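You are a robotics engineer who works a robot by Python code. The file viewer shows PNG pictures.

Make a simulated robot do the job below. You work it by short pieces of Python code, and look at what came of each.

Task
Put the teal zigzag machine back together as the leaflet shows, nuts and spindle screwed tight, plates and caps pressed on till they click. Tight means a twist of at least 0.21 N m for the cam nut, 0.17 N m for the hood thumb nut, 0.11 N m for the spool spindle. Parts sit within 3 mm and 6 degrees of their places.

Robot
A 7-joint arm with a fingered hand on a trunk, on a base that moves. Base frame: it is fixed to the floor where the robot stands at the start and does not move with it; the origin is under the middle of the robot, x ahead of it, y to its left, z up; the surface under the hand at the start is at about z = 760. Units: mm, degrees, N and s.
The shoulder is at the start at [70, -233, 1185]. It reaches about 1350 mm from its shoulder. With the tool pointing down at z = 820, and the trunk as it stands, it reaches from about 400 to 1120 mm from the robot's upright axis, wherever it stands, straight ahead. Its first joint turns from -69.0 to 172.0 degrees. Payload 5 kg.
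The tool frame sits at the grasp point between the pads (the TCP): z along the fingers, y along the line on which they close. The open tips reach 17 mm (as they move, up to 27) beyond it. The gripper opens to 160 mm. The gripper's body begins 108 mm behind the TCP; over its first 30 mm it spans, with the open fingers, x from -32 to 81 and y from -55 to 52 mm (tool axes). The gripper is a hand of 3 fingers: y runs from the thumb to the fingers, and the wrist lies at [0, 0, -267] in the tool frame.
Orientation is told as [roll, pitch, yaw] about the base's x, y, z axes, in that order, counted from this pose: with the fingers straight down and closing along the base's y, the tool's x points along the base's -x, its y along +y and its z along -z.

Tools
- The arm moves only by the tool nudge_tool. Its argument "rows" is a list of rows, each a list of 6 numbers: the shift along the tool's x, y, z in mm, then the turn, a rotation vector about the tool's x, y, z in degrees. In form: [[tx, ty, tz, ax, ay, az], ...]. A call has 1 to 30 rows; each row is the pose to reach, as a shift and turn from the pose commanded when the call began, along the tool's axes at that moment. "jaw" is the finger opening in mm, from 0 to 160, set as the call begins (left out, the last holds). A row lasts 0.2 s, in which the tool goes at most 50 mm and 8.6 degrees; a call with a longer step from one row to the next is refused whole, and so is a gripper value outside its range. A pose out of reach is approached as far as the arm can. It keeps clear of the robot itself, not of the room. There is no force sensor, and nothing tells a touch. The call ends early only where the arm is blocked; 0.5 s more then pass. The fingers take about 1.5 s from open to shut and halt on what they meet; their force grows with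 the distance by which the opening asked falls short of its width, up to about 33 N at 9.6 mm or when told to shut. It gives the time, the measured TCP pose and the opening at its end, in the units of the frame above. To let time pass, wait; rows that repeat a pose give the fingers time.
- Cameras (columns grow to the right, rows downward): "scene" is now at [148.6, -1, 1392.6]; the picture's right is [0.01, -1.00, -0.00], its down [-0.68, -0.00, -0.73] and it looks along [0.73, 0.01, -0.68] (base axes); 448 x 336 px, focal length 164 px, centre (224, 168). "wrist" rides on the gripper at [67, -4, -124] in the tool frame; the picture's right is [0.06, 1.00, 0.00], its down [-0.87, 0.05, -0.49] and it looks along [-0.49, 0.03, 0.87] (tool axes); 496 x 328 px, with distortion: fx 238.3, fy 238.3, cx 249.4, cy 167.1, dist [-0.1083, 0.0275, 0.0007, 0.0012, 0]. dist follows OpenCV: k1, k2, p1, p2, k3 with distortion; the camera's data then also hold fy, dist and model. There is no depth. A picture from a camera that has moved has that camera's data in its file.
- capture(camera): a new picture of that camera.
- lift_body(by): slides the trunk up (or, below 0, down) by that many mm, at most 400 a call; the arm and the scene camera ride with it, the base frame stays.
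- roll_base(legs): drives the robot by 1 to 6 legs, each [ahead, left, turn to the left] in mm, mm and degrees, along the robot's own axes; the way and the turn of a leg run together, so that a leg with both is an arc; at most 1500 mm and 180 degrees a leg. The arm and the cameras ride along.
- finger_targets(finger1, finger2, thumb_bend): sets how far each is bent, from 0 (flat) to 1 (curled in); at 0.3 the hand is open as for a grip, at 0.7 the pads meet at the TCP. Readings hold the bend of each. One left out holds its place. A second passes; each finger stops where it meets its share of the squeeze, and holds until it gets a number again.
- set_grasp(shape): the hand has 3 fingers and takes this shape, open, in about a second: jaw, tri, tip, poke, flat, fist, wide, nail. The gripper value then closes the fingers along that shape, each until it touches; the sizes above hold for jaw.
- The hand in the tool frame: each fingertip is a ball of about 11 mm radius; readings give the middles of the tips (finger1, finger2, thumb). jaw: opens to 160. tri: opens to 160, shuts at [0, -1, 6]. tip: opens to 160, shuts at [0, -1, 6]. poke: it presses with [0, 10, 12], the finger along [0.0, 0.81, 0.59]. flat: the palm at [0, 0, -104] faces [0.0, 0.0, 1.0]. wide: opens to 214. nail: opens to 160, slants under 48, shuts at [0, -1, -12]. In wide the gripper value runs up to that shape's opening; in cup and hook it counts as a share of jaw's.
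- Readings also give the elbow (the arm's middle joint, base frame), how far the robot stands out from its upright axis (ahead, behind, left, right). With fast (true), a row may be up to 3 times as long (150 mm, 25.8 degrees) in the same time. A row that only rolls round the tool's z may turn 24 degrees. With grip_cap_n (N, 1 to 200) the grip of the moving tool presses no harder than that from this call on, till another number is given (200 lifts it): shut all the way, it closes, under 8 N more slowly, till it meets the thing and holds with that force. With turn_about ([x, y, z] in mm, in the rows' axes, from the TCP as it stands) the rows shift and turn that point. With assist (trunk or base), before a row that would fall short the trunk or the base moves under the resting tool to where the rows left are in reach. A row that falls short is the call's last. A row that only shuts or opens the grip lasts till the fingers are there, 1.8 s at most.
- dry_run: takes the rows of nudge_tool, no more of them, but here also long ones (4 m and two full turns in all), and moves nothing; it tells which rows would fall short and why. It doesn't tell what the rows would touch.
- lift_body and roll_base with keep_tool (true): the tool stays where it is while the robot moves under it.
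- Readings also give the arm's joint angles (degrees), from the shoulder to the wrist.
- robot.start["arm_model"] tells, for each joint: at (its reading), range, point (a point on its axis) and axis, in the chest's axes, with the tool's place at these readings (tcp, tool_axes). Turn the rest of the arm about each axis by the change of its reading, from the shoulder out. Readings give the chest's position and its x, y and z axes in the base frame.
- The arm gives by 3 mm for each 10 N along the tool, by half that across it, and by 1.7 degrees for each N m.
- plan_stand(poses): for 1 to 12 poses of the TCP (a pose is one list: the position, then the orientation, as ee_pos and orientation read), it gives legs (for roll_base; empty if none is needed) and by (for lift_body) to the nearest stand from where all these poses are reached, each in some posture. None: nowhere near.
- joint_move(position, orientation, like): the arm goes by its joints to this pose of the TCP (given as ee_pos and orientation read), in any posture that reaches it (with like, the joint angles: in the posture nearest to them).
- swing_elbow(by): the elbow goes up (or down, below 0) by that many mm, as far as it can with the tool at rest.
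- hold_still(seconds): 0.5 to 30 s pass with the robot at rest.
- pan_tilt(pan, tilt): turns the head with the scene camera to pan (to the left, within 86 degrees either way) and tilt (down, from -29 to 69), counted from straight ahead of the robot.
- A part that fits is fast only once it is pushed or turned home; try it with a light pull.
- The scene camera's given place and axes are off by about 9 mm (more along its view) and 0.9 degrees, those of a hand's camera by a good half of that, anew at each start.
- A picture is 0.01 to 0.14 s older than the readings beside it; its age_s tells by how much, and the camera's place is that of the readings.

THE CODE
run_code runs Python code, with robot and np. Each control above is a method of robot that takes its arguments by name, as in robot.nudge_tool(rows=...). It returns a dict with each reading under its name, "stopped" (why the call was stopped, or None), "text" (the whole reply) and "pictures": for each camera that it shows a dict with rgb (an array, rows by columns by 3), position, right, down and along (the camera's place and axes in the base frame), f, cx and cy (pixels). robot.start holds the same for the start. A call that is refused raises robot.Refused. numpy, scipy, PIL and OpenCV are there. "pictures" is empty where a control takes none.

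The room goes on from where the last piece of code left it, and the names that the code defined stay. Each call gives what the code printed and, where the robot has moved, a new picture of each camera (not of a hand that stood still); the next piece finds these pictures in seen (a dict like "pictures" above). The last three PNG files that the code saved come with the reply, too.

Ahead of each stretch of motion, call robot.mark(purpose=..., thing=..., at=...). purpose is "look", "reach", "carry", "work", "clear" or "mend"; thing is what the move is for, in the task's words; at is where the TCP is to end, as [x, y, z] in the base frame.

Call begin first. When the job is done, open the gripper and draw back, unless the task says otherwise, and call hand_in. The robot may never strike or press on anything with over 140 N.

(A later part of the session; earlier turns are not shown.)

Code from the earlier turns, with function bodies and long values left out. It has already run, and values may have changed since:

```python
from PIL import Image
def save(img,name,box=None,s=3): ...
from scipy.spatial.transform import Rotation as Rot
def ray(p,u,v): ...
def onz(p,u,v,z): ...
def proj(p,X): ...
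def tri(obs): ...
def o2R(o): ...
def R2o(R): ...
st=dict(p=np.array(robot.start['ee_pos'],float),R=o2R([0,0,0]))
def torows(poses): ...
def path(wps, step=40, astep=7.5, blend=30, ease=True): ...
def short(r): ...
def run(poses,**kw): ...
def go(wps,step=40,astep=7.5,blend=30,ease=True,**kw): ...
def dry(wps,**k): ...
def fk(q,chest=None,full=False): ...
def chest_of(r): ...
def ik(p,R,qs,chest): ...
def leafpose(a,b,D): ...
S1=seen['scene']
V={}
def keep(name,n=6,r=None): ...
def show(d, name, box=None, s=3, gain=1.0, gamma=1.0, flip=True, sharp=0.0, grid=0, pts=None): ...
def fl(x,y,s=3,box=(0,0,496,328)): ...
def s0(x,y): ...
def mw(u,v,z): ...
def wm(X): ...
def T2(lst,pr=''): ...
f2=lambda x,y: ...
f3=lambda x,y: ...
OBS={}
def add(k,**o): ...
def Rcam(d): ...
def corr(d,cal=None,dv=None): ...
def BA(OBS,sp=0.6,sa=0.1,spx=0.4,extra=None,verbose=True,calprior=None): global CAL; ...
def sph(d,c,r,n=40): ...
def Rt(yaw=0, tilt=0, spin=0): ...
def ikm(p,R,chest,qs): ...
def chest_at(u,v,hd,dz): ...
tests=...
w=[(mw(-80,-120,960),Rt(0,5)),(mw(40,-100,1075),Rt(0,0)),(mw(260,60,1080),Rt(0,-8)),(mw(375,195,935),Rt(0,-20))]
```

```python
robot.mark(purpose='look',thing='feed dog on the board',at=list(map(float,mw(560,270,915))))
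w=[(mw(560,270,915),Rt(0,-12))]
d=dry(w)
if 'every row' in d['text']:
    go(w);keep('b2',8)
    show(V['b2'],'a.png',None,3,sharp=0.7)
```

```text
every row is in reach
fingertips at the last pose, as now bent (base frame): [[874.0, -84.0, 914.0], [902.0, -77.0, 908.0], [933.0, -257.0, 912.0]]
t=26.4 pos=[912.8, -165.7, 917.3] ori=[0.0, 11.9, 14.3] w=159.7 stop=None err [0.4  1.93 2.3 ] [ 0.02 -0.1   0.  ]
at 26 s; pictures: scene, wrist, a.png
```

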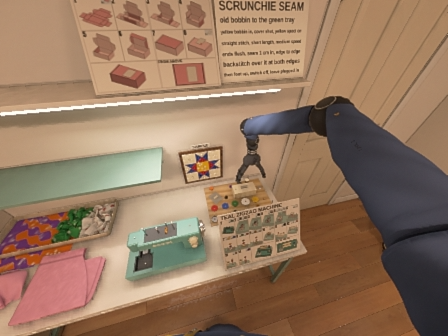

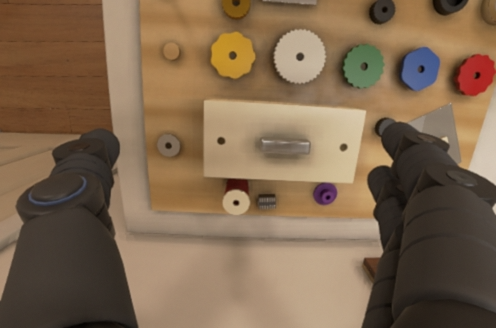

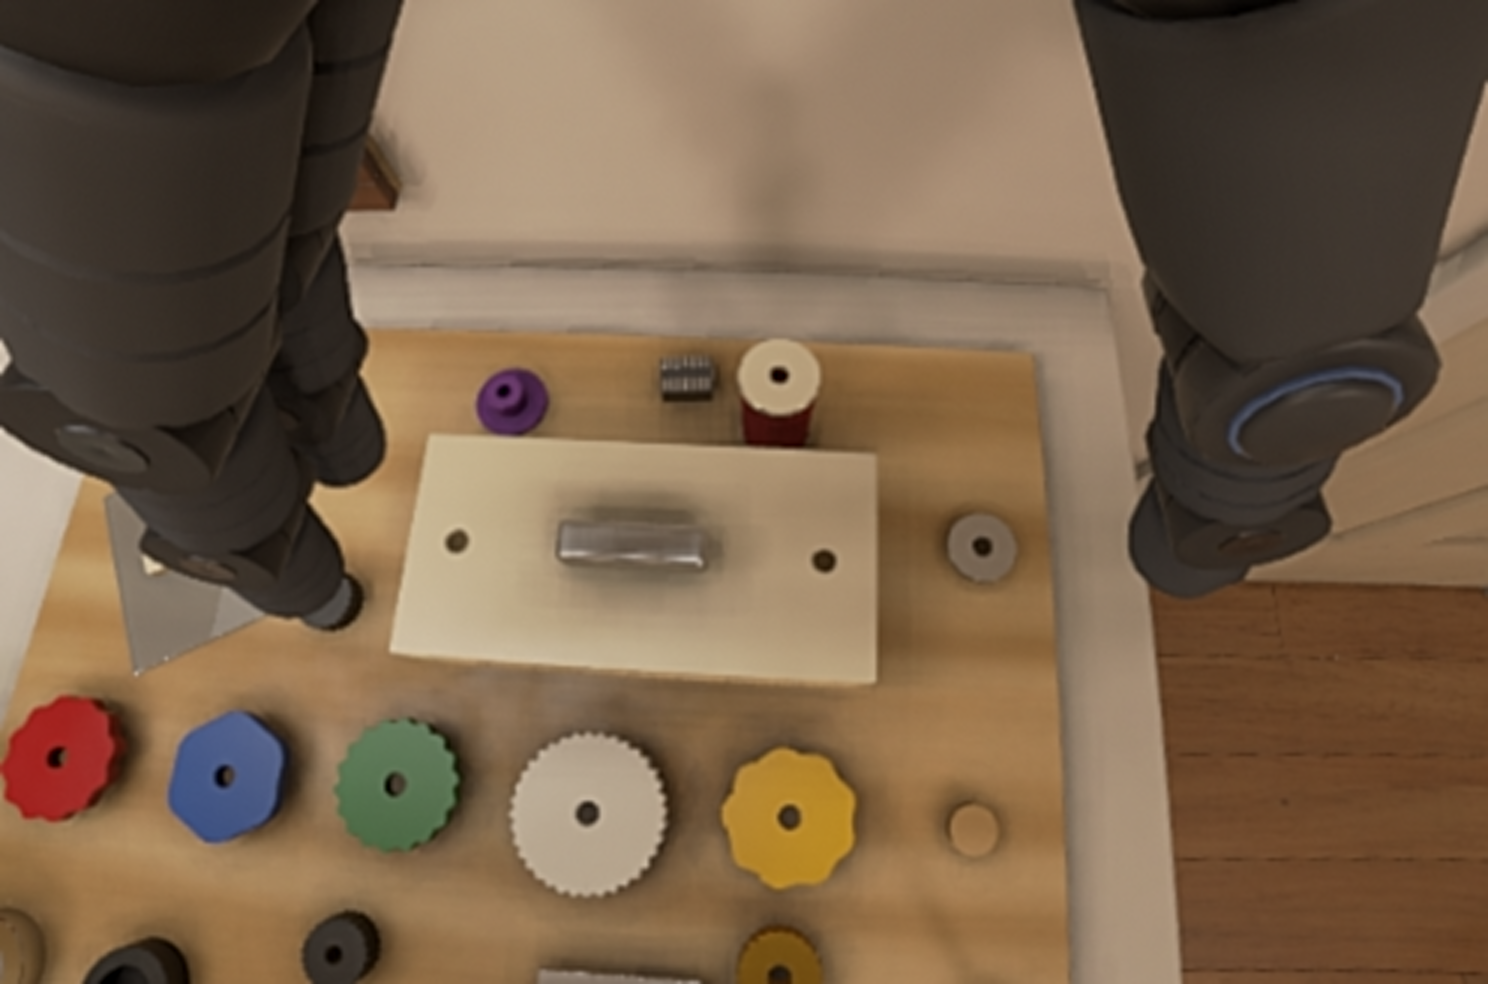

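```python
show(V['b2'],'a.png',(215,170,345,225),11,gain=1.2,gamma=0.8,sharp=1,grid=10)
show(V['b1'],'b.png',(5,40,165,115),9,gain=1.2,gamma=0.8,sharp=1,grid=10)
show(V['b1'],'c.png',(190,50,355,110),9,gain=1.2,gamma=0.8,sharp=1,grid=10)
```

```text
at 26 s; pictures: a.png, b.png, c.png
```

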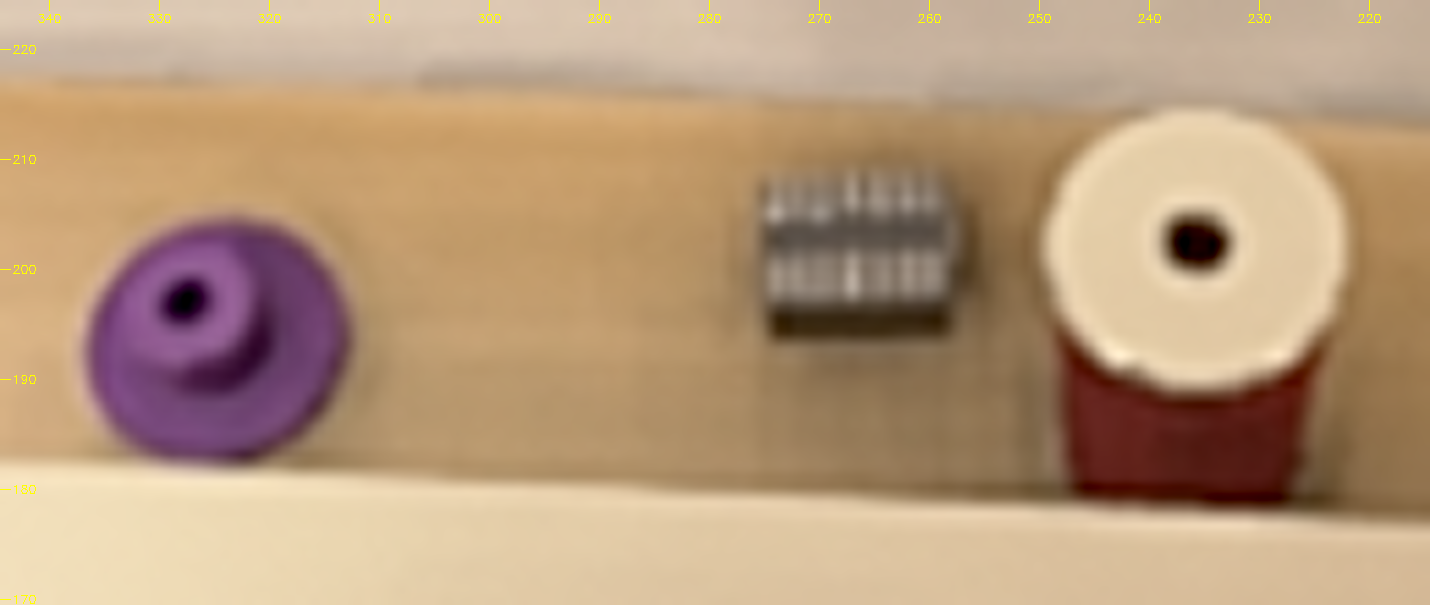

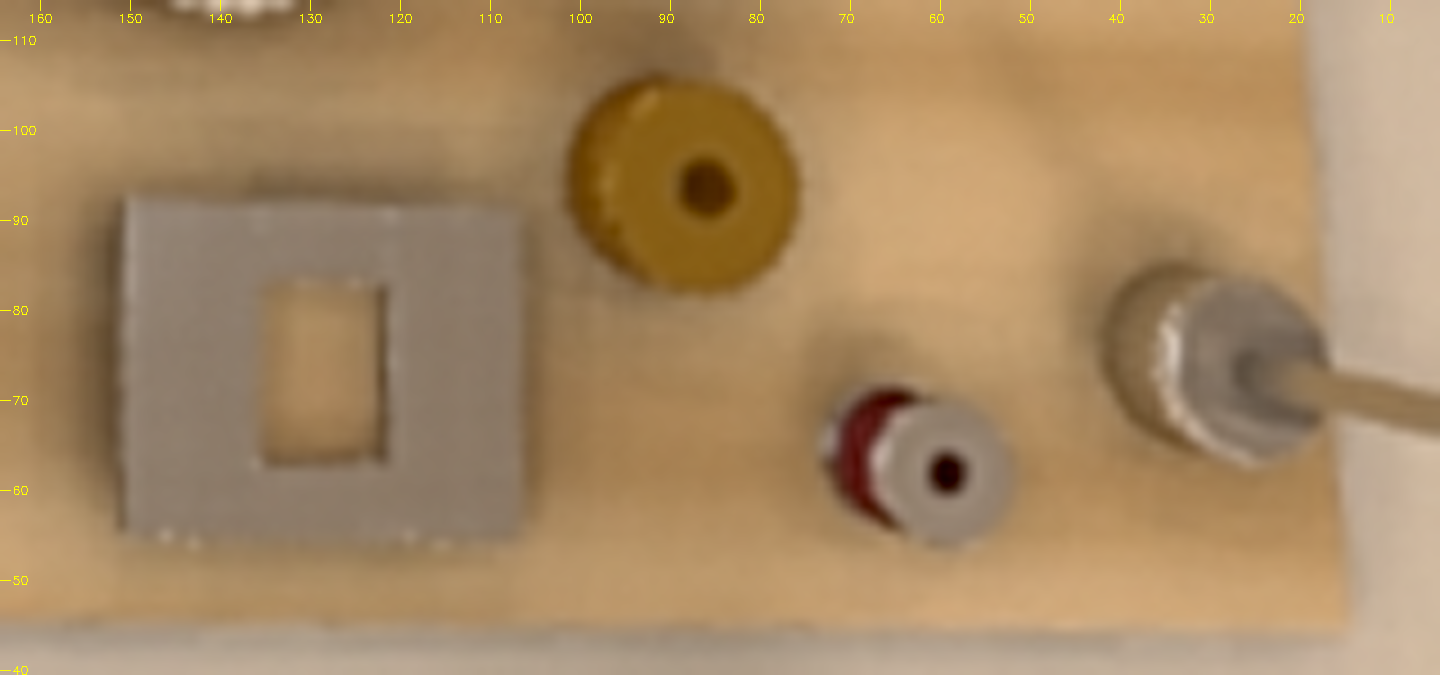

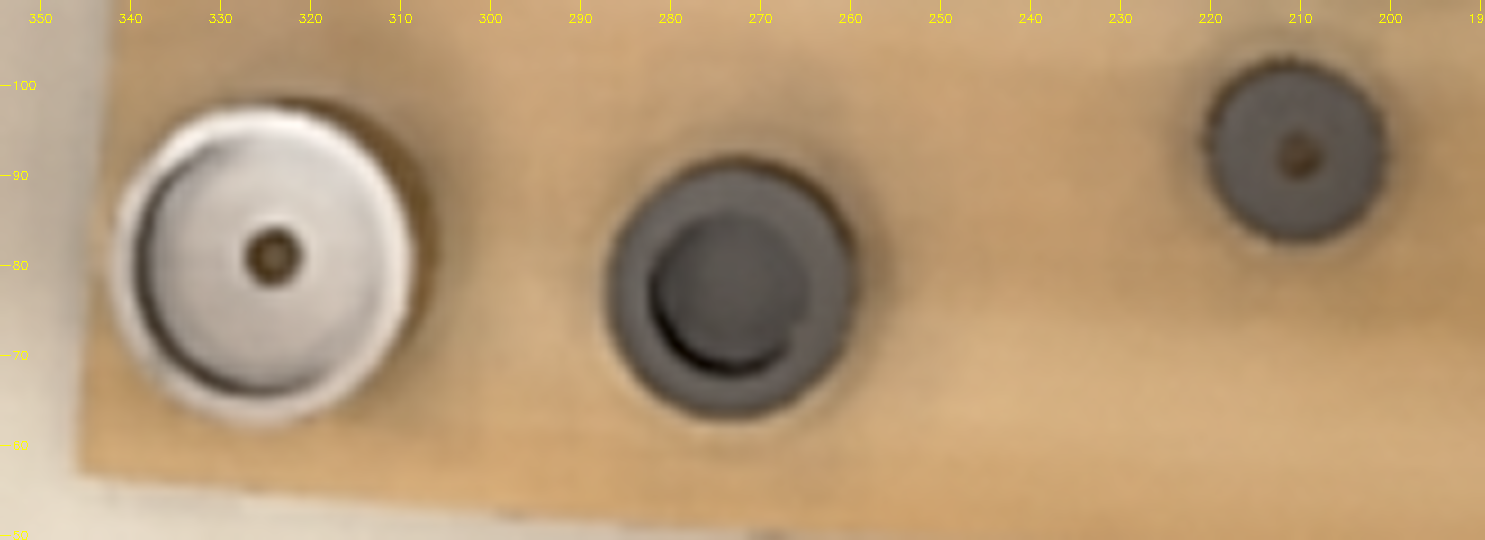

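```python
def w0(x,y): return ((x+0.5)/3-0.5,(y+0.5)/3-0.5)
def darkc(d,u,v,r=4):
    g=(d['f32'] if 'f32' in d else d['rgb'].astype(np.float32)).mean(2)
    for it in range(3):
        u0,v0=int(round(u)),int(round(v));R_=r+2
        yy,xx=np.mgrid[v0-R_:v0+R_+1,u0-R_:u0+R_+1];a=g[yy,xx];rr=np.hypot(xx-u,yy-v)
        bg=np.median(a[(rr>r)&(rr<=r+1.5)]);lo=a[rr<=r].min()
        wgt=np.clip((bg-a)/(bg-lo+1e-6),0.15,0.6)-0.15;wgt*=rr<=r+0.5
        u,v=(wgt*xx).sum()/wgt.sum(),(wgt*yy).sum()/wgt.sum()
    return (u,v)
for k,a,b in (('red',(557,551),(56,757)),('blue',(731,559),(225,776)),('green',(896,559),(395,784)),('gear',(1071,574),(588,813)),('hoodL',(990,333),(457,541)),('nut1',(856,705),(333,954)),('brass',(1228,702),(780,974)),('purple',(937,213),(503,392))):
    add(k,b1=darkc(V['b1'],*fl(*a),r=3 if k in('purple','nut1') else 5),b2=darkc(V['b2'],*fl(*b),r=3 if k in('purple','nut1') else 5) if k!='brass' else fl(*b))
add('hook',b1=darkc(V['b1'],*fl(514,739),r=4))
add('bFL',b1=fl(450,811));add('bBL',b1=fl(522,150))
add('bFR',b1=fl(1443,850),W0=w0(90,324))
add('peg',b1=fl(1361,586),b2=fl(973,831))
add('hBL',b1=fl(945,240),b2=fl(429,434),m0=fl(985,306));add('hFL',b1=fl(945,427),b2=fl(391,652),m0=fl(1008,379))
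add('cvF',b1=fl(607,475),b2=fl(135,676),m0=fl(834,439),W0=w0(568,404));add('cvL',b1=fl(535,317),b2=fl(104,496),m0=fl(776,378),W0=w0(638,470))
add('cvB',b1=fl(671,254),m0=fl(835,346),W0=w0(585,516));add('cvR',b1=fl(748,410),m0=fl(899,403),W0=w0(512,453))
bb=(5,40,165,115)
add('npBL',b1=fl(125,197,9,bb),b2=fl(538,970));add('npBR',b1=fl(525,207,9,bb),b2=fl(701,980))
add('bob',b1=fl(947,473,9,bb),W0=w0(162,337));add('brass',W0=w0(223,374));add('nut1',W0=w0(393,324),m0=fl(998,521))
add('nut2',b1=fl(795,399),W0=w0(486,462),m0=fl(923,394))
add('dogFL',b1=fl(1076,217),b2=fl(766,307,11,(215,170,345,225)))
add('orange',b1=fl(619,181),m0=fl(805,311))
XP=BA(OBS)
for k,X in XP.items(): print(k,wm(X),max(np.linalg.norm(proj(corr(V[n]),X)[0]-uv) for n,uv in OBS[k].items()).round(1))
```

```text
cal [-0.21  4.37  3.03 -0.38  0.22  0.39] +- [3.41 2.35 2.32 0.18 0.12 0.1 ] cost 63.65488793021839
LA [ 0.29  0.12 -0.01  0.01 -0.01  0.01]
LB [-0.29 -0.12  0.01 -0.01  0.02  0.02]
W0 [ 0.03 -0.26  0.1  -0.06 -0.03  0.06]
b1 [-0.19 -0.49 -0.31 -0.05  0.02 -0.06]
b2 [ 0.27  0.44  0.14  0.02 -0.01 -0.06]
m0 [ 0.02  0.12 -0.14  0.11 -0.02  0.03]
m1 [ 0.01  0.25  0.1   0.02  0.01 -0.03]
m2 [-0.13 -0.03  0.17 -0.06 -0.    0.03]
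m3 [ 0.01 -0.03 -0.05 -0.02  0.    0.01]
wFL [-141.29  -87.6   822.19] 0.7
wFR [-56.35 -87.38 823.97] 0.6
wBL [-141.72  -17.67  823.29] 0.3
wBR [-57.16 -16.67 823.57] 0.3
nBL [-128.01   28.41  823.87] 0.1
nBR [-71.74  29.4  824.06] 0.0
lFLb [-121.57  -15.79  793.62] 0.2
lFRb [-77.11 -15.58 793.71] 0.2
lFLt [-120.97  -17.39  820.67] 0.1
lFRt [-78.56 -13.14 817.43] 1.0
lBL [-121.22   22.5   821.89] 0.1
lBR [-78.3   23.86 821.3 ] 0.1
iFL [-136.32  -83.63  820.69] 0.1
sFL [-110.47  -12.73  815.17] 0.5
sFR [-87.54 -10.74 813.44] 0.5
sBR [-87.51  22.52 813.92] 0.1
sFLb [-110.52   -9.71  797.12] 0.1
sFRb [-87.67  -9.72 797.62] 0.2
fL [-107.99   -5.11  839.21] 0.2
fR [-91.28  -4.56 839.05] 0.4
pin [-99.15 -51.3  800.23] 0.1
bedFL [-174.39 -102.7   820.12] 0.3
bedFR [196.   -99.91 821.55] 0.2
gFL [-61.17 -27.51 956.61] 0.1
gFR [ 84.57 -26.99 956.75] 0.0
gBL [-61.69  38.51 957.93] 0.9
gBR [ 84.32  39.96 957.91] 0.5
capb [-102.39    4.79  958.02] 0.3
Lb [-49.77   4.92 958.24] 0.4
Cb [  2.15   6.05 957.24] 0.3
Ct [   2.33    6.17 1002.95] 0.9
Rb [ 72.57   6.71 957.64] 0.1
bFL [252.96  84.23 765.85] 0.5
bBL [252.56 393.81 766.28] 0.5
red [295.4  196.72 782.47] 0.2
blue [367.37 196.87 782.25] 0.4
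green [434.66 200.26 781.97] 0.2
gear [507.33 196.85 783.13] 0.3
hook [282.62 118.55 778.65] 0.1
lf1 [488.75 -72.8  925.2 ] 0.2
lf2 [ 488.41 -118.21  850.93] 0.8
lf3 [ 555.2  -116.75  848.62] 0.2
lf4 [ 421.11 -118.29  849.56] 0.1
hoodL [462.11 283.6  821.99] 0.0
nut1 [420.7  140.83 779.52] 0.8
brass [577.66 147.1  778.06] 0.4
purple [452.78 357.51 781.05] 0.1
bFR [680.95  84.55 767.5 ] 0.5
peg [645.19 196.44 774.49] 0.2
hBL [445.66 320.82 822.94] 0.8
hFL [445.18 246.03 820.03] 0.8
cvF [311.48 230.82 772.9 ] 1.2
cvL [271.44 303.37 771.55] 1.0
cvB [330.79 339.93 764.69] 0.3
cvR [370.96 263.45 772.67] 0.8
npBL [494.21 143.19 778.14] 0.4
npBR [550.79 143.9  778.22] 0.3
bob [614.94 107.66 775.25] 0.5
nut2 [391.23 266.6  779.35] 0.4
dogFL [519.26 361.49 777.62] 0.2
orange [306.35 368.05 781.35] 0.4
at 26 s; pictures: none, as the robot has not moved
```

```python
robot.mark(purpose='reach',thing='feed dog',at=list(map(float,mw(530,368,785))))
r=robot.set_grasp(shape='tip');print(r['fingertips'],r['bend'],r['gripper_width'])
go([(mw(530,345,870),Rt(0,0))],step=12,astep=2,jaw=26);print(st['r']['text'])
keep('b3',8);show(V['b3'],'a.png',None,3,sharp=0.7,gamma=0.75)
```

```text
[[15.1, 89.4, 6.4], [-14.7, 90.2, 5.7], [0.1, -91.6, 4.9]] [0.3, 0.3, 0.3] 159.7
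t=30.3 pos=[977.2, -119.5, 872.8] ori=[-0.2, 0.1, 14.3] w=24.9 stop=None err [-0.46  0.53  2.8 ] [-0.22  0.05  0.  ]
time_s: 30.3
ee_pos: [977.2, -119.5, 872.8]
orientation: [-0.2, 0.1, 14.3]
gripper_width: 24.9
shape: tip
bend: [0.65, 0.65, 0.64]
fingertips: [[15.0, 21.0, 5.0], [-14.5, 21.6, 5.9], [0.7, -21.7, 3.4]]
joint angles: [87.0, 9.4, -126.1, 51.6, -58.1, 18.7, 34.5]
elbow: [626.8, -294.5, 1434.3]
joints allow a turn about the tool's z of: [160.0, -220.0]
trunk travel left (down, up): [-879.0, 61.0]
robot x, y, heading: [-0.5, -1.2, -0.0]
stands out: [1038.0, 280.0, 280.0, 400.0]
chest position: [8.1, -3.8, 1483.8]
chest axes: [[1.0, 0.0, -0.006], [0.0, 1.0, 0.0024], [0.006, -0.0024, 1.0]]
head pan, tilt: [0.4, 42.7]
at 30 s; pictures: scene, wrist, a.png
```

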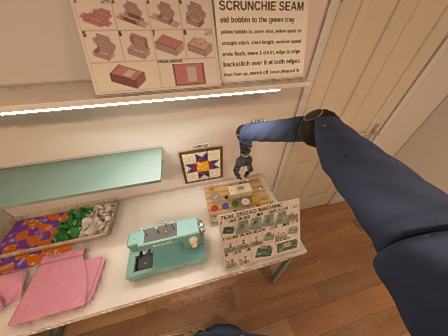

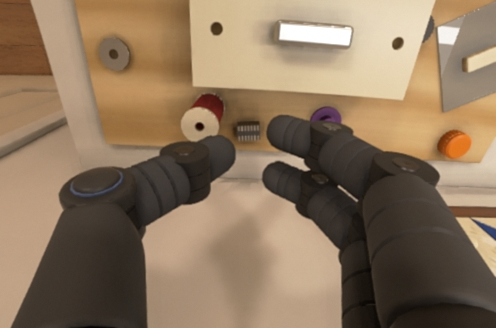

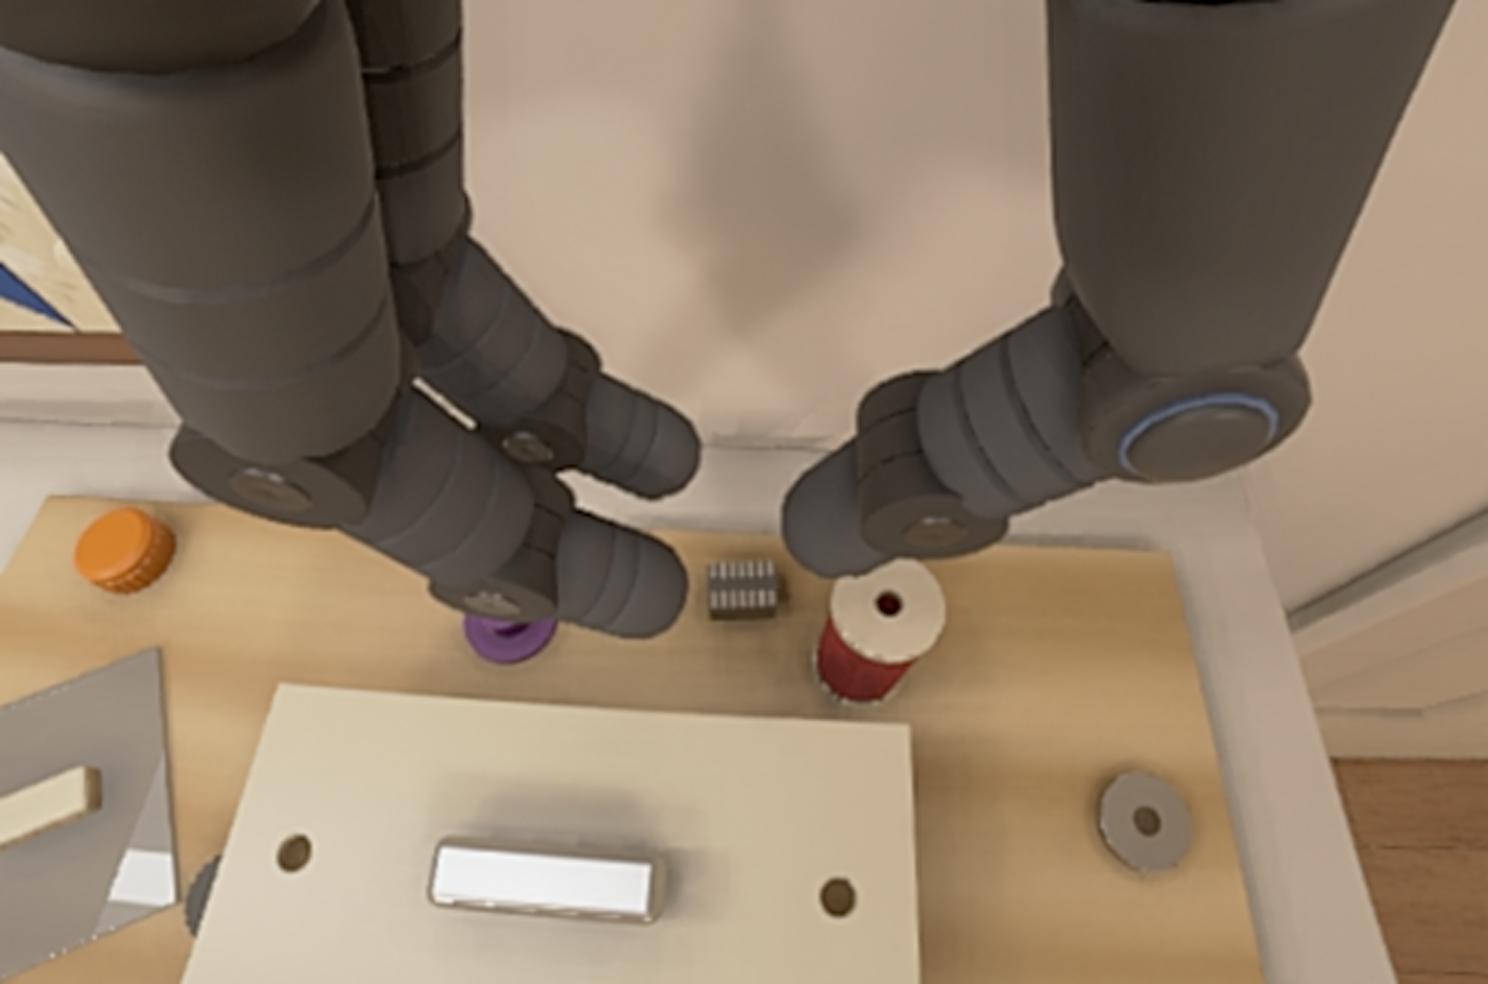

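```python
keep('b3',20)
def crop(d,box,s,gain=1,gamma=1,sharp=1):
    show(d,'t.png',box,s,gain,gamma,True,sharp);return np.array(Image.open('t.png'))
def montage(lst,name):
    h=max(a.shape[0] for a in lst);Image.fromarray(np.hstack([np.pad(a,((0,h-a.shape[0]),(0,6),(0,0))) for a in lst])).save(name)
montage([crop(V['b3'],(226,114,266,148),18,1.5,0.7),crop(V['b2'],(250,186,282,214),20,1.5,0.7)],'a.png')
montage([crop(V['LA'],(258,296,286,322),22,2.2,0.6),crop(V['LA'],(245,235,295,285),14,1.7,1)],'b.png')
montage([crop(V['m1'],(300,155,332,186),15,1.4,0.8),crop(V['m2'],(250,174,282,214),15,1.4,0.8),crop(V['m3'],(220,164,256,212),15,1.6,0.8)],'c.png')
import os;os.remove('t.png')
```

```text
at 30 s; pictures: a.png, b.png, c.png
```

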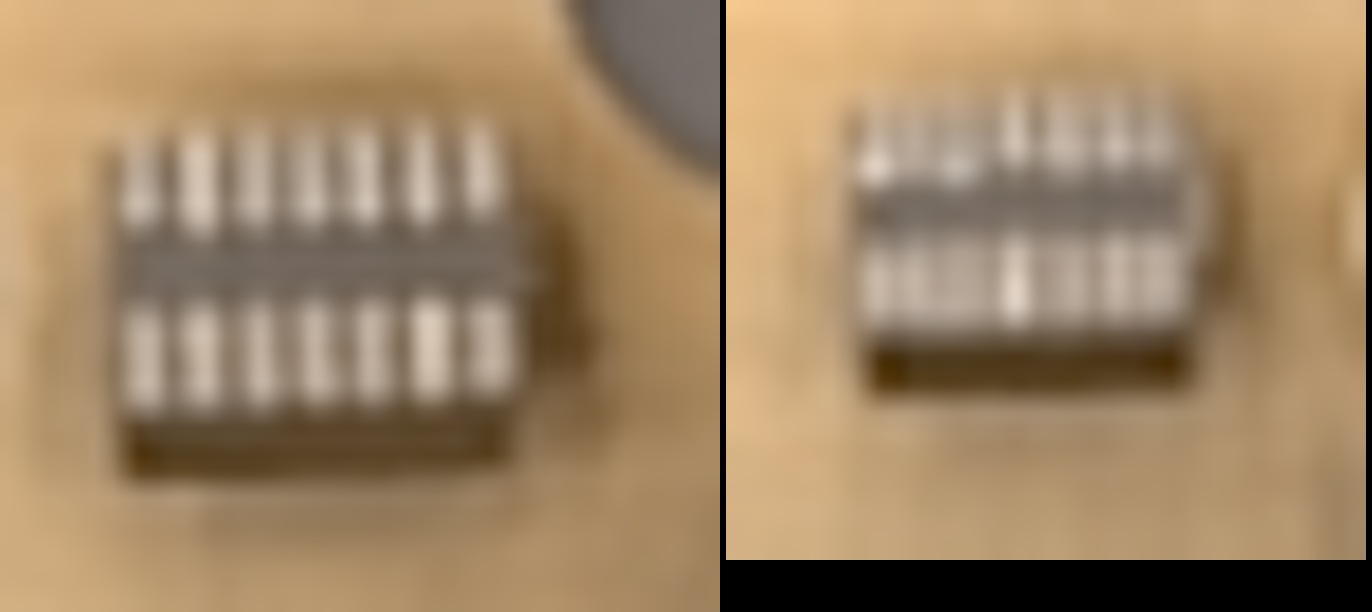

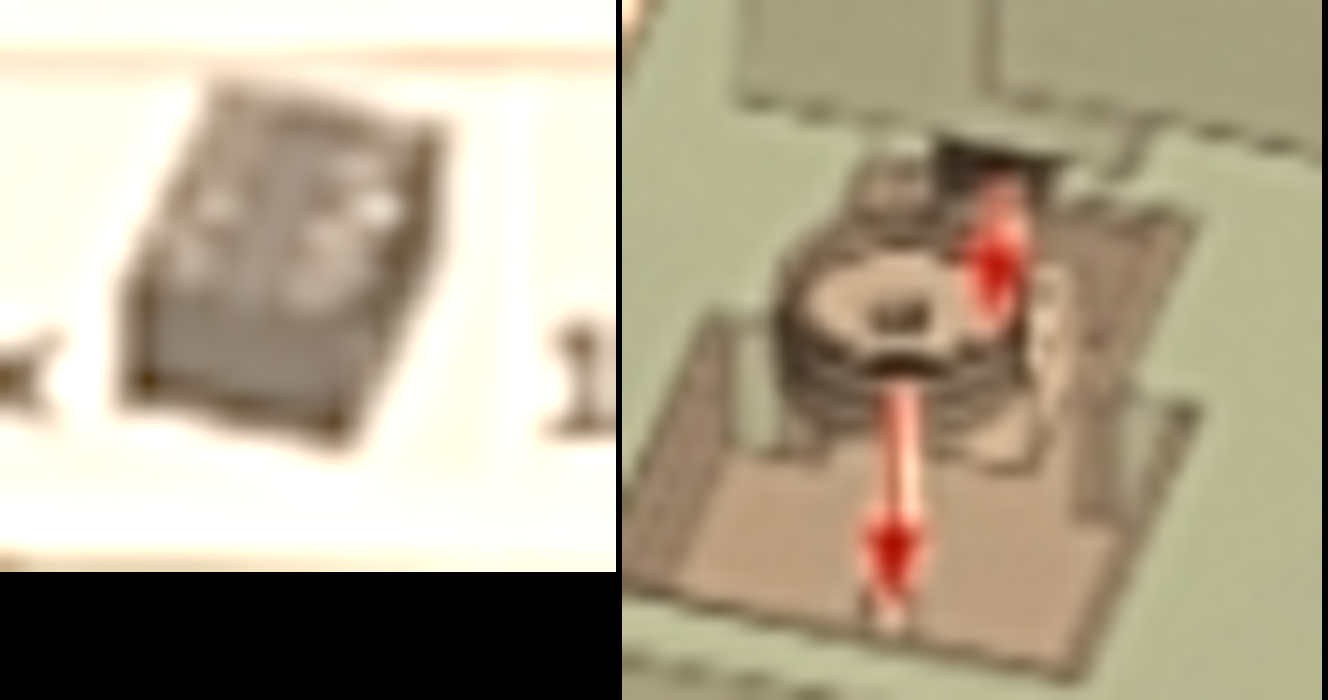

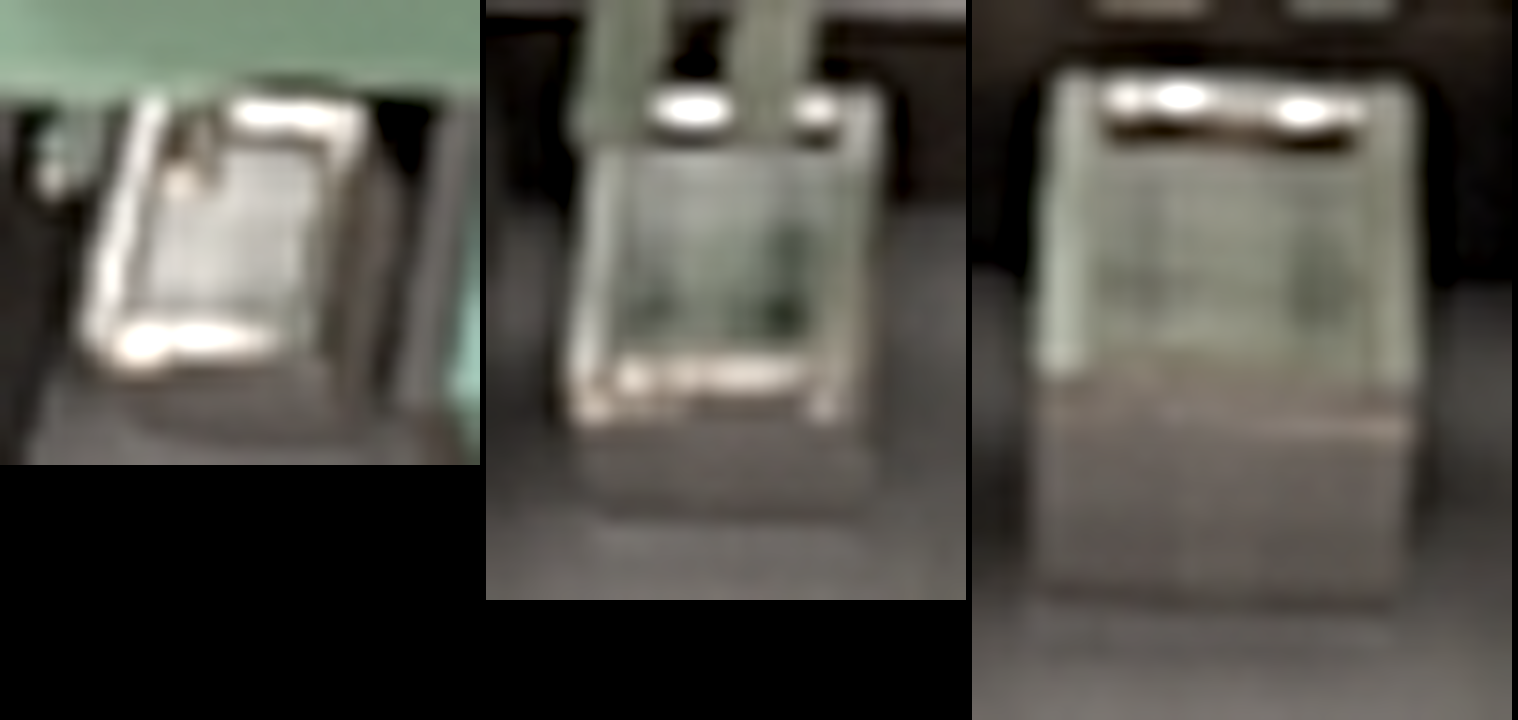

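```python
B3=V['b3']
c3=lambda x,y:fl(x,y,18,(226,114,266,148));c2=lambda x,y:fl(x-726,y,20,(250,186,282,214))
add('dogFL',b3=c3(118,418),b2=c2(858,338));add('dogFR',b3=c3(520,400),b2=c2(1196,335))
add('dogFLb',b3=c3(120,483),b2=c2(864,402));add('dogFRb',b3=c3(514,468),b2=c2(1194,400))
add('dogBL',b3=c3(112,135),b2=c2(855,105));add('dogBR',b3=c3(508,125),b2=c2(1185,92))
add('hoodL',b3=darkc(B3,*fl(293,853),r=7));add('hoodR',b3=darkc(B3,*fl(838,897),r=7),b2=darkc(V['b2'],*fl(824,561),r=5))
add('hBL',b3=fl(279,684));add('hBR',b3=fl(910,726),b2=fl(877,454))
add('spool',b3=darkc(B3,*fl(889,603),r=5),b2=darkc(V['b2'],*fl(779,374),r=4),m0=fl(1104,277))
add('washer',b3=darkc(B3,*fl(1147,821),r=6),b2=darkc(V['b2'],*fl(982,546),r=4))
add('bBL',b3=fl(46,495));add('bBR',b3=fl(1171,552),b2=fl(1034,353))
add('cvB',b3=fl(159,646));add('cvR',b3=fl(178,905));add('orange',b3=fl(118,546))
add('qBR',b1=fl(840,33),b2=fl(394,209),m0=fl(905,238));add('qBL',m0=fl(606,254),W0=w0(832,591))
add('tabBR',b2=fl(1108,290),b3=fl(1245,478))
XP=BA(OBS,verbose=False)
for k in 'dogFL dogFR dogFLb dogFRb dogBL dogBR hoodL hoodR hBL hBR hFL spool washer bBL bBR bFL bFR cvB cvR cvF cvL orange qBR qBL tabBR purple npBL npBR pin wFL wFR Cb'.split():
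    X=XP[k];print(k,wm(X),max(np.linalg.norm(proj(corr(V[n]),X)[0]-uv) for n,uv in OBS[k].items()).round(1))
def intool(d,u,v,x):
    p,R=d['meas'];o,dd=ray(corr(d),u,v);o=R.T@(o-p);dd=R.T@dd;return o+dd*(x-o[0])/dd[0]
for x in (9,11,13,15): print(x,intool(B3,*fl(490,603),15+x),intool(B3,*fl(528,446),-14.5+x),'mid',intool(B3,*fl(268,487),15+x+2),'th',intool(B3,*fl(934,524),x+1),intool(B3,*fl(1200,437),x+4))
print('wall base',wm(onz(corr(V['b2']),*fl(700,255),762)),wm(onz(corr(V['b2']),*fl(700,272),762)))
p,R=B3['meas'];pts=np.vstack([sph(corr(B3),p+R@t,9.3) for t in B3['tips']])
show(B3,'a.png',(180,105,330,215),8,gamma=0.6,pts=pts)
```

```text
cal [-2.1  -0.19  1.6  -0.69  0.17  0.37] +- [3.39 2.02 1.95 0.16 0.1  0.09] cost 700.6046206358182
dogFL [521.24 357.4  779.49] 0.8
dogFR [542.6  357.55 783.05] 0.7
dogFLb [522.21 352.33 782.07] 0.5
dogFRb [542.5  355.55 778.06] 0.8
dogBL [521.09 367.82 791.42] 0.3
dogBR [541.37 368.98 792.55] 0.3
hoodL [454.98 273.84 848.95] 20.9
hoodR [557.71 277.88 821.71] 28.6
hBL [441.69 309.42 843.55] 14.8
hBR [654.16 392.27 468.88] 22.1
hFL [446.81 242.21 822.18] 0.8
spool [568.88 343.4  827.66] 1.3
washer [654.26 299.42 772.81] 0.4
bBL [254.97 389.16 768.77] 0.6
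bBR [683.78 389.47 769.63] 0.0
bFL [255.39  81.07 766.95] 0.6
bFR [683.44  81.29 767.92] 0.4
cvB [333.03 334.4  768.57] 0.5
cvR [374.16 260.05 769.89] 1.5
cvF [313.7  227.07 775.41] 1.0
cvL [273.84 299.24 774.27] 1.3
orange [308.14 366.32 778.53] 1.3
qBR [405.98 420.35 815.97] 0.3
qBL [132.94 421.73 814.93] 0.3
tabBR [721.92 422.75 770.59] 1.1
purple [454.34 353.5  783.52] 0.1
npBL [495.61 140.02 780.47] 0.4
npBR [551.88 140.75 780.64] 0.2
pin [-96.96 -53.92 798.36] 0.1
wFL [-139.32  -90.48  820.14] 0.7
wFR [-54.03 -90.38 822.22] 0.7
Cb [  4.56   2.36 956.84] 0.2
9 [24.   39.92 -2.51] [-5.5  37.49 -8.54] mid [ 26.    55.59 -45.5 ] th [ 10.   -36.48 -14.23] [ 13.   -63.81 -47.19]
11 [26.   37.67 -8.12] [ -3.5   36.23 -11.67] mid [ 28.    52.45 -49.25] th [ 12.   -35.45 -18.02] [ 15.   -61.7  -49.95]
13 [ 28.    35.42 -13.73] [ -1.5   34.97 -14.81] mid [ 30.    49.31 -53.  ] th [ 14.   -34.42 -21.81] [ 17.   -59.58 -52.72]
15 [ 30.    33.17 -19.34] [  0.5   33.72 -17.94] mid [ 32.    46.17 -56.75] th [ 16.   -33.39 -25.61] [ 19.   -57.46 -55.49]
wall base [529.8  439.14 762.  ] [530.5  429.43 762.  ]
at 30 s; pictures: a.png
```

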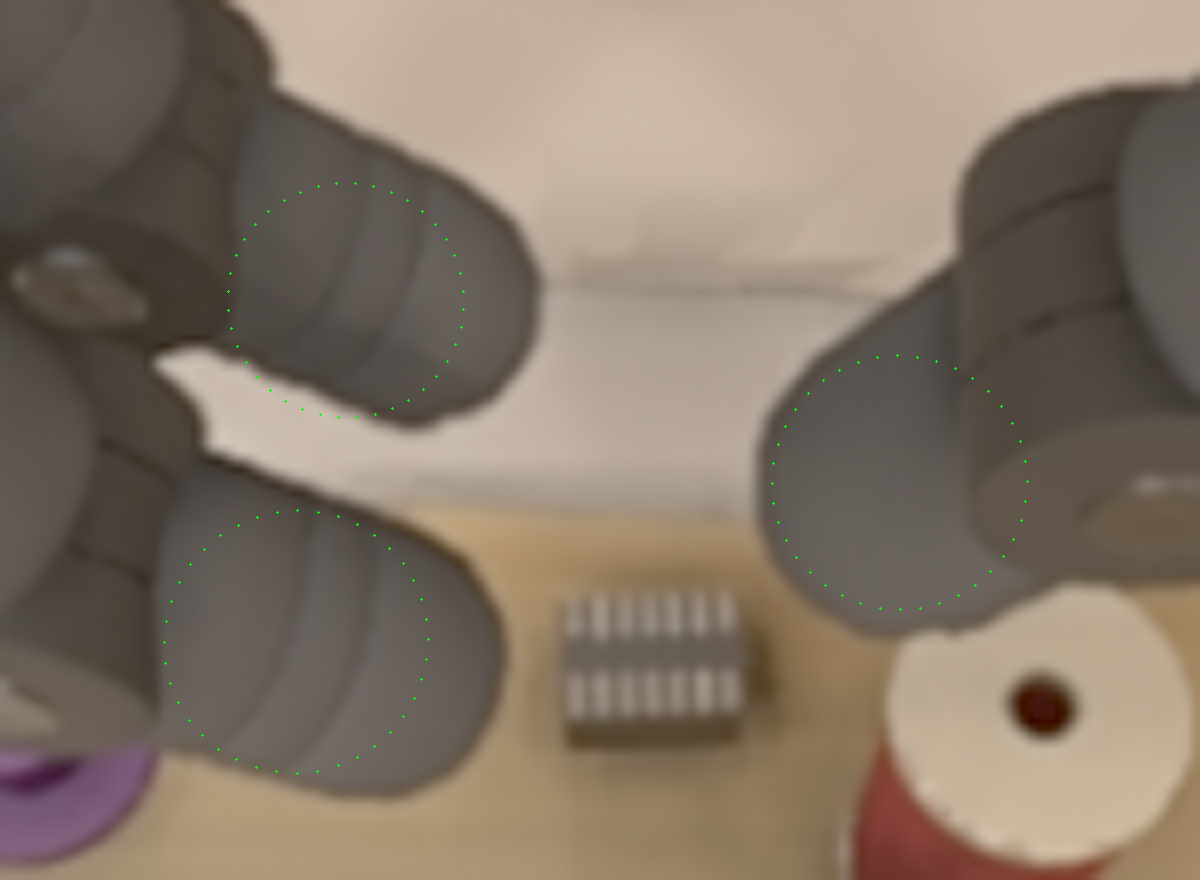

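```python
HB3={}
for k in ('hoodL','hoodR','hBL','hBR'): HB3[k]=OBS[k].pop('b3')
add('hdlFL',b1=fl(1104,350),b2=fl(560,562))
XP=BA(OBS,verbose=False)
for k in 'dogFL dogFR dogFLb dogFRb dogBL dogBR hoodL hBL hFL hdlFL spool washer bBL bBR bFL bFR cvB cvR cvF cvL orange qBR qBL tabBR purple npBL npBR pin wFL wFR Cb'.split():
    X=XP[k];print(k,wm(X),max(np.linalg.norm(proj(corr(V[n]),X)[0]-uv) for n,uv in OBS[k].items()).round(1))
zt=XP['hoodL'][2]
for k in HB3: print(k,'before',wm(onz(corr(V['b2']),*OBS[k]['b2'],zt)),'now',wm(onz(corr(B3),*HB3[k],zt)))
for x in (9,11,13,15): print(x,intool(B3,*fl(490,603),15+x),intool(B3,*fl(528,446),-14.5+x),'mid',intool(B3,*fl(268,487),15+x+2),'th',intool(B3,*fl(934,524),x+1),intool(B3,*fl(1200,437),x+4))
sc=robot.capture(camera='scene')['pictures']['scene']
def up(a,box,s): return np.array(Image.fromarray(a[box[1]:box[3],box[0]:box[2]]).resize(((box[2]-box[0])*s,(box[3]-box[1])*s),Image.LANCZOS))
montage([up(S1['rgb'],(200,150,280,215),9),up(sc['rgb'],(200,150,280,215),9)],'a.png')
```

```text
cal [-0.37  2.41  4.24 -0.37  0.07  0.42] +- [3.39 2.02 1.95 0.16 0.1  0.09] cost 81.58593270703598
dogFL [519.95 359.2  776.91] 0.5
dogFR [541.13 364.62 767.48] 0.3
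dogFLb [519.38 359.55 765.32] 0.0
dogFRb [541.03 362.22 762.81] 0.4
dogBL [517.82 377.85 771.43] 0.1
dogBR [539.8  377.74 775.59] 0.1
hoodL [463.06 281.71 820.54] 0.1
hBL [446.64 318.94 821.38] 0.8
hFL [446.13 244.16 818.57] 0.9
hdlFL [502.09 274.3  830.47] 0.6
spool [568.2  347.75 820.31] 0.7
washer [654.15 301.01 769.21] 0.1
bBL [253.84 390.69 766.54] 0.7
bBR [684.46 392.33 764.84] 0.1
bFL [254.02  82.54 764.33] 0.6
bFR [683.25  82.25 765.4 ] 0.5
cvB [331.57 335.79 767.27] 0.7
cvR [372.51 261.35 769.73] 0.9
cvF [312.57 229.01 771.23] 1.2
cvL [272.65 301.53 769.79] 1.0
orange [307.23 367.6  777.32] 0.6
qBR [405.32 422.79 811.66] 0.1
qBL [131.7  425.33 809.73] 0.3
tabBR [721.88 424.91 767.44] 0.8
purple [453.85 355.59 779.51] 0.0
npBL [495.13 141.37 777.07] 0.4
npBR [551.61 142.07 777.39] 0.3
pin [-98.29 -52.06 797.94] 0.1
wFL [-140.51  -88.36  819.96] 0.7
wFR [-55.6  -88.26 821.83] 0.7
Cb [  2.89   5.07 955.25] 0.2
hoodL before [463.1  281.62 820.54] now [432.85 279.08 820.54]
hoodR before [585.2  281.48 820.54] now [554.91 279.54 820.54]
hBL before [446.22 319.44 820.54] now [416.04 316.63 820.54]
hBR before [602.72 319.19 820.54] now [572.14 316.99 820.54]
9 [24.   39.43 -9.54] [ -5.5   38.26 -11.92] mid [ 26.    53.3  -50.83] th [ 10.   -32.56 -18.64] [ 13.   -58.09 -50.73]
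11 [ 26.    37.15 -15.32] [ -3.5   37.   -15.12] mid [ 28.    50.13 -54.66] th [ 12.   -31.49 -22.53] [ 15.   -55.92 -53.56]
13 [ 28.    34.86 -21.1 ] [ -1.5   35.74 -18.32] mid [ 30.    46.96 -58.49] th [ 14.   -30.42 -26.43] [ 17.   -53.75 -56.39]
15 [ 30.    32.58 -26.89] [  0.5   34.49 -21.53] mid [ 32.    43.8  -62.33] th [ 16.   -29.35 -30.32] [ 19.   -51.58 -59.22]
at 30 s; pictures: a.png
```

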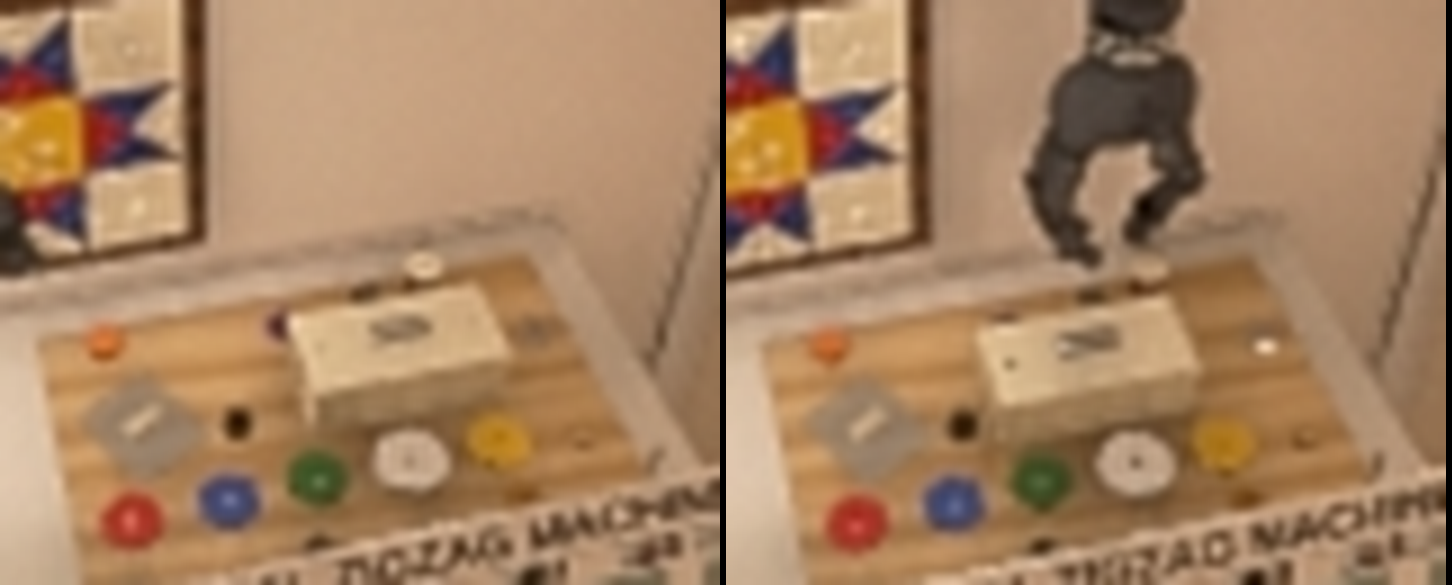

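```python
def cyl(d,c,ax,r,n=24):
    ax=np.array(ax,float);e1=np.cross(ax,[0.3,0.5,0.8]);e1/=np.linalg.norm(e1);e2=np.cross(ax,e1);t=np.linspace(0,2*np.pi,n,endpoint=False)
    return proj(d,c+r*(np.outer(np.cos(t),e1)+np.outer(np.sin(t),e2)))
p,R=B3['meas'];cd=corr(B3)
pts=[]
for c,r_ in (((15,17.5,8),9.3),((-14.5,17.5,8),9.3),((0.5,-19.5,6.5),10.2)): pts.append(sph(cd,p+R@np.array(c),r_))
for c,r_,hw in (((15,37,-15),10.5,11),((-14.5,37,-15),10.5,11),((15,53.3,-50.8),13,9),((-14.5,53.3,-50.8),13,9),((0.5,-32,-20.5),11,10.5),((0.5,-57,-52),15,13.5)):
    for s in (1,-1): pts.append(cyl(cd,p+R@(np.array(c)+[s*hw,0,0]),R[:,0],r_,40))
show(B3,'a.png',(40,95,460,260),3.6,gamma=0.6,pts=np.vstack(pts))
```

```text
at 30 s; pictures: a.png
```

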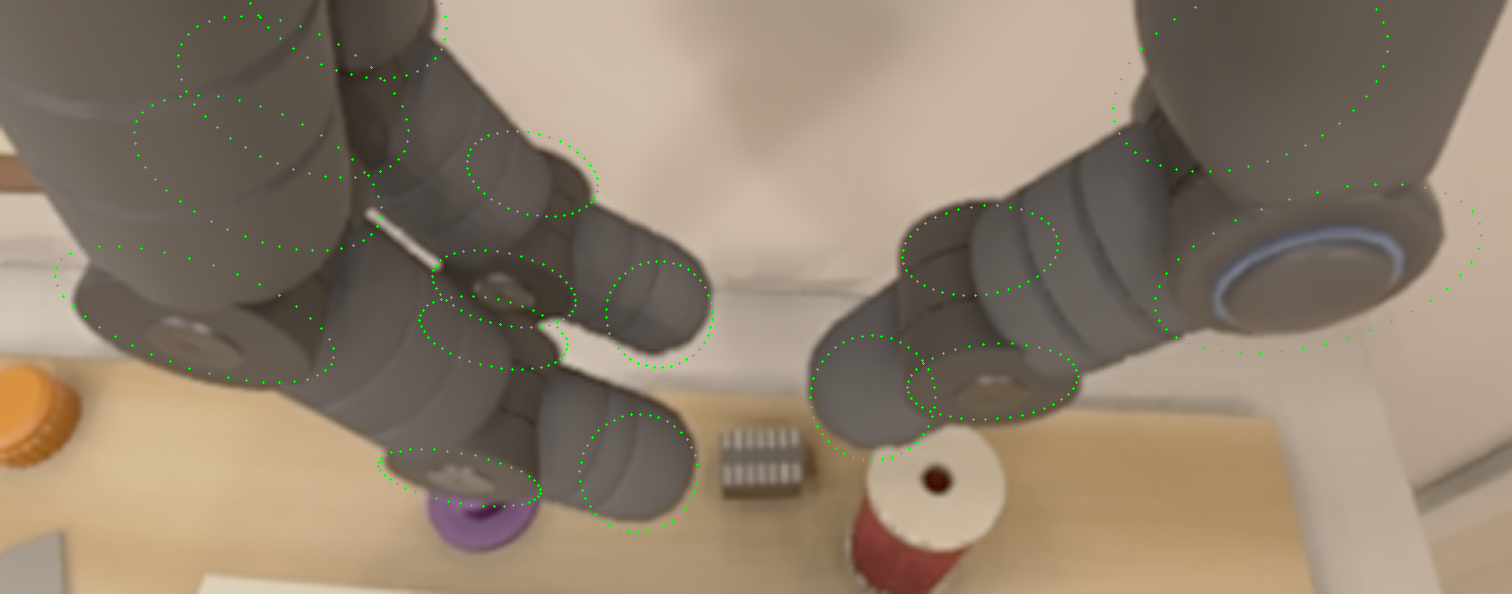

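```python
m3=V['m3']
print('open f1 D',intool(m3,*fl(205,567),26),'M',intool(m3,*fl(105,447),26),'th D',intool(m3,*fl(1255,541),11),'M',intool(m3,*fl(1315,410),15))
print('b3 f1 D',intool(B3,*fl(490,603),26),'M',intool(B3,*fl(268,487),26),'th D',intool(B3,*fl(934,524),11),'M',intool(B3,*fl(1200,437),15))
for x in (24,25,27,28):
    a=intool(m3,*fl(205,567),x)-intool(m3,*fl(105,447),x);b=intool(B3,*fl(490,603),x)-intool(B3,*fl(268,487),x);print(x,np.linalg.norm(a),np.linalg.norm(b))
show(m3,'a.png',(0,100,496,328),3,gamma=0.5)
```

```text
open f1 D [ 26.    79.88 -24.56] M [ 26.    67.1  -60.15] th D [ 11.   -84.89 -22.12] M [ 15.   -64.71 -62.15]
b3 f1 D [ 26.    37.15 -15.32] M [ 26.    53.3  -50.83] th D [ 11.   -32.03 -20.59] M [ 15.   -55.92 -53.56]
24 39.97397340994653 41.14684302009535
25 38.89666579053435 40.0766594758524
27 36.742050551709944 37.93629238736644
28 35.66474293229777 36.86610884312348
at 30 s; pictures: a.png
```

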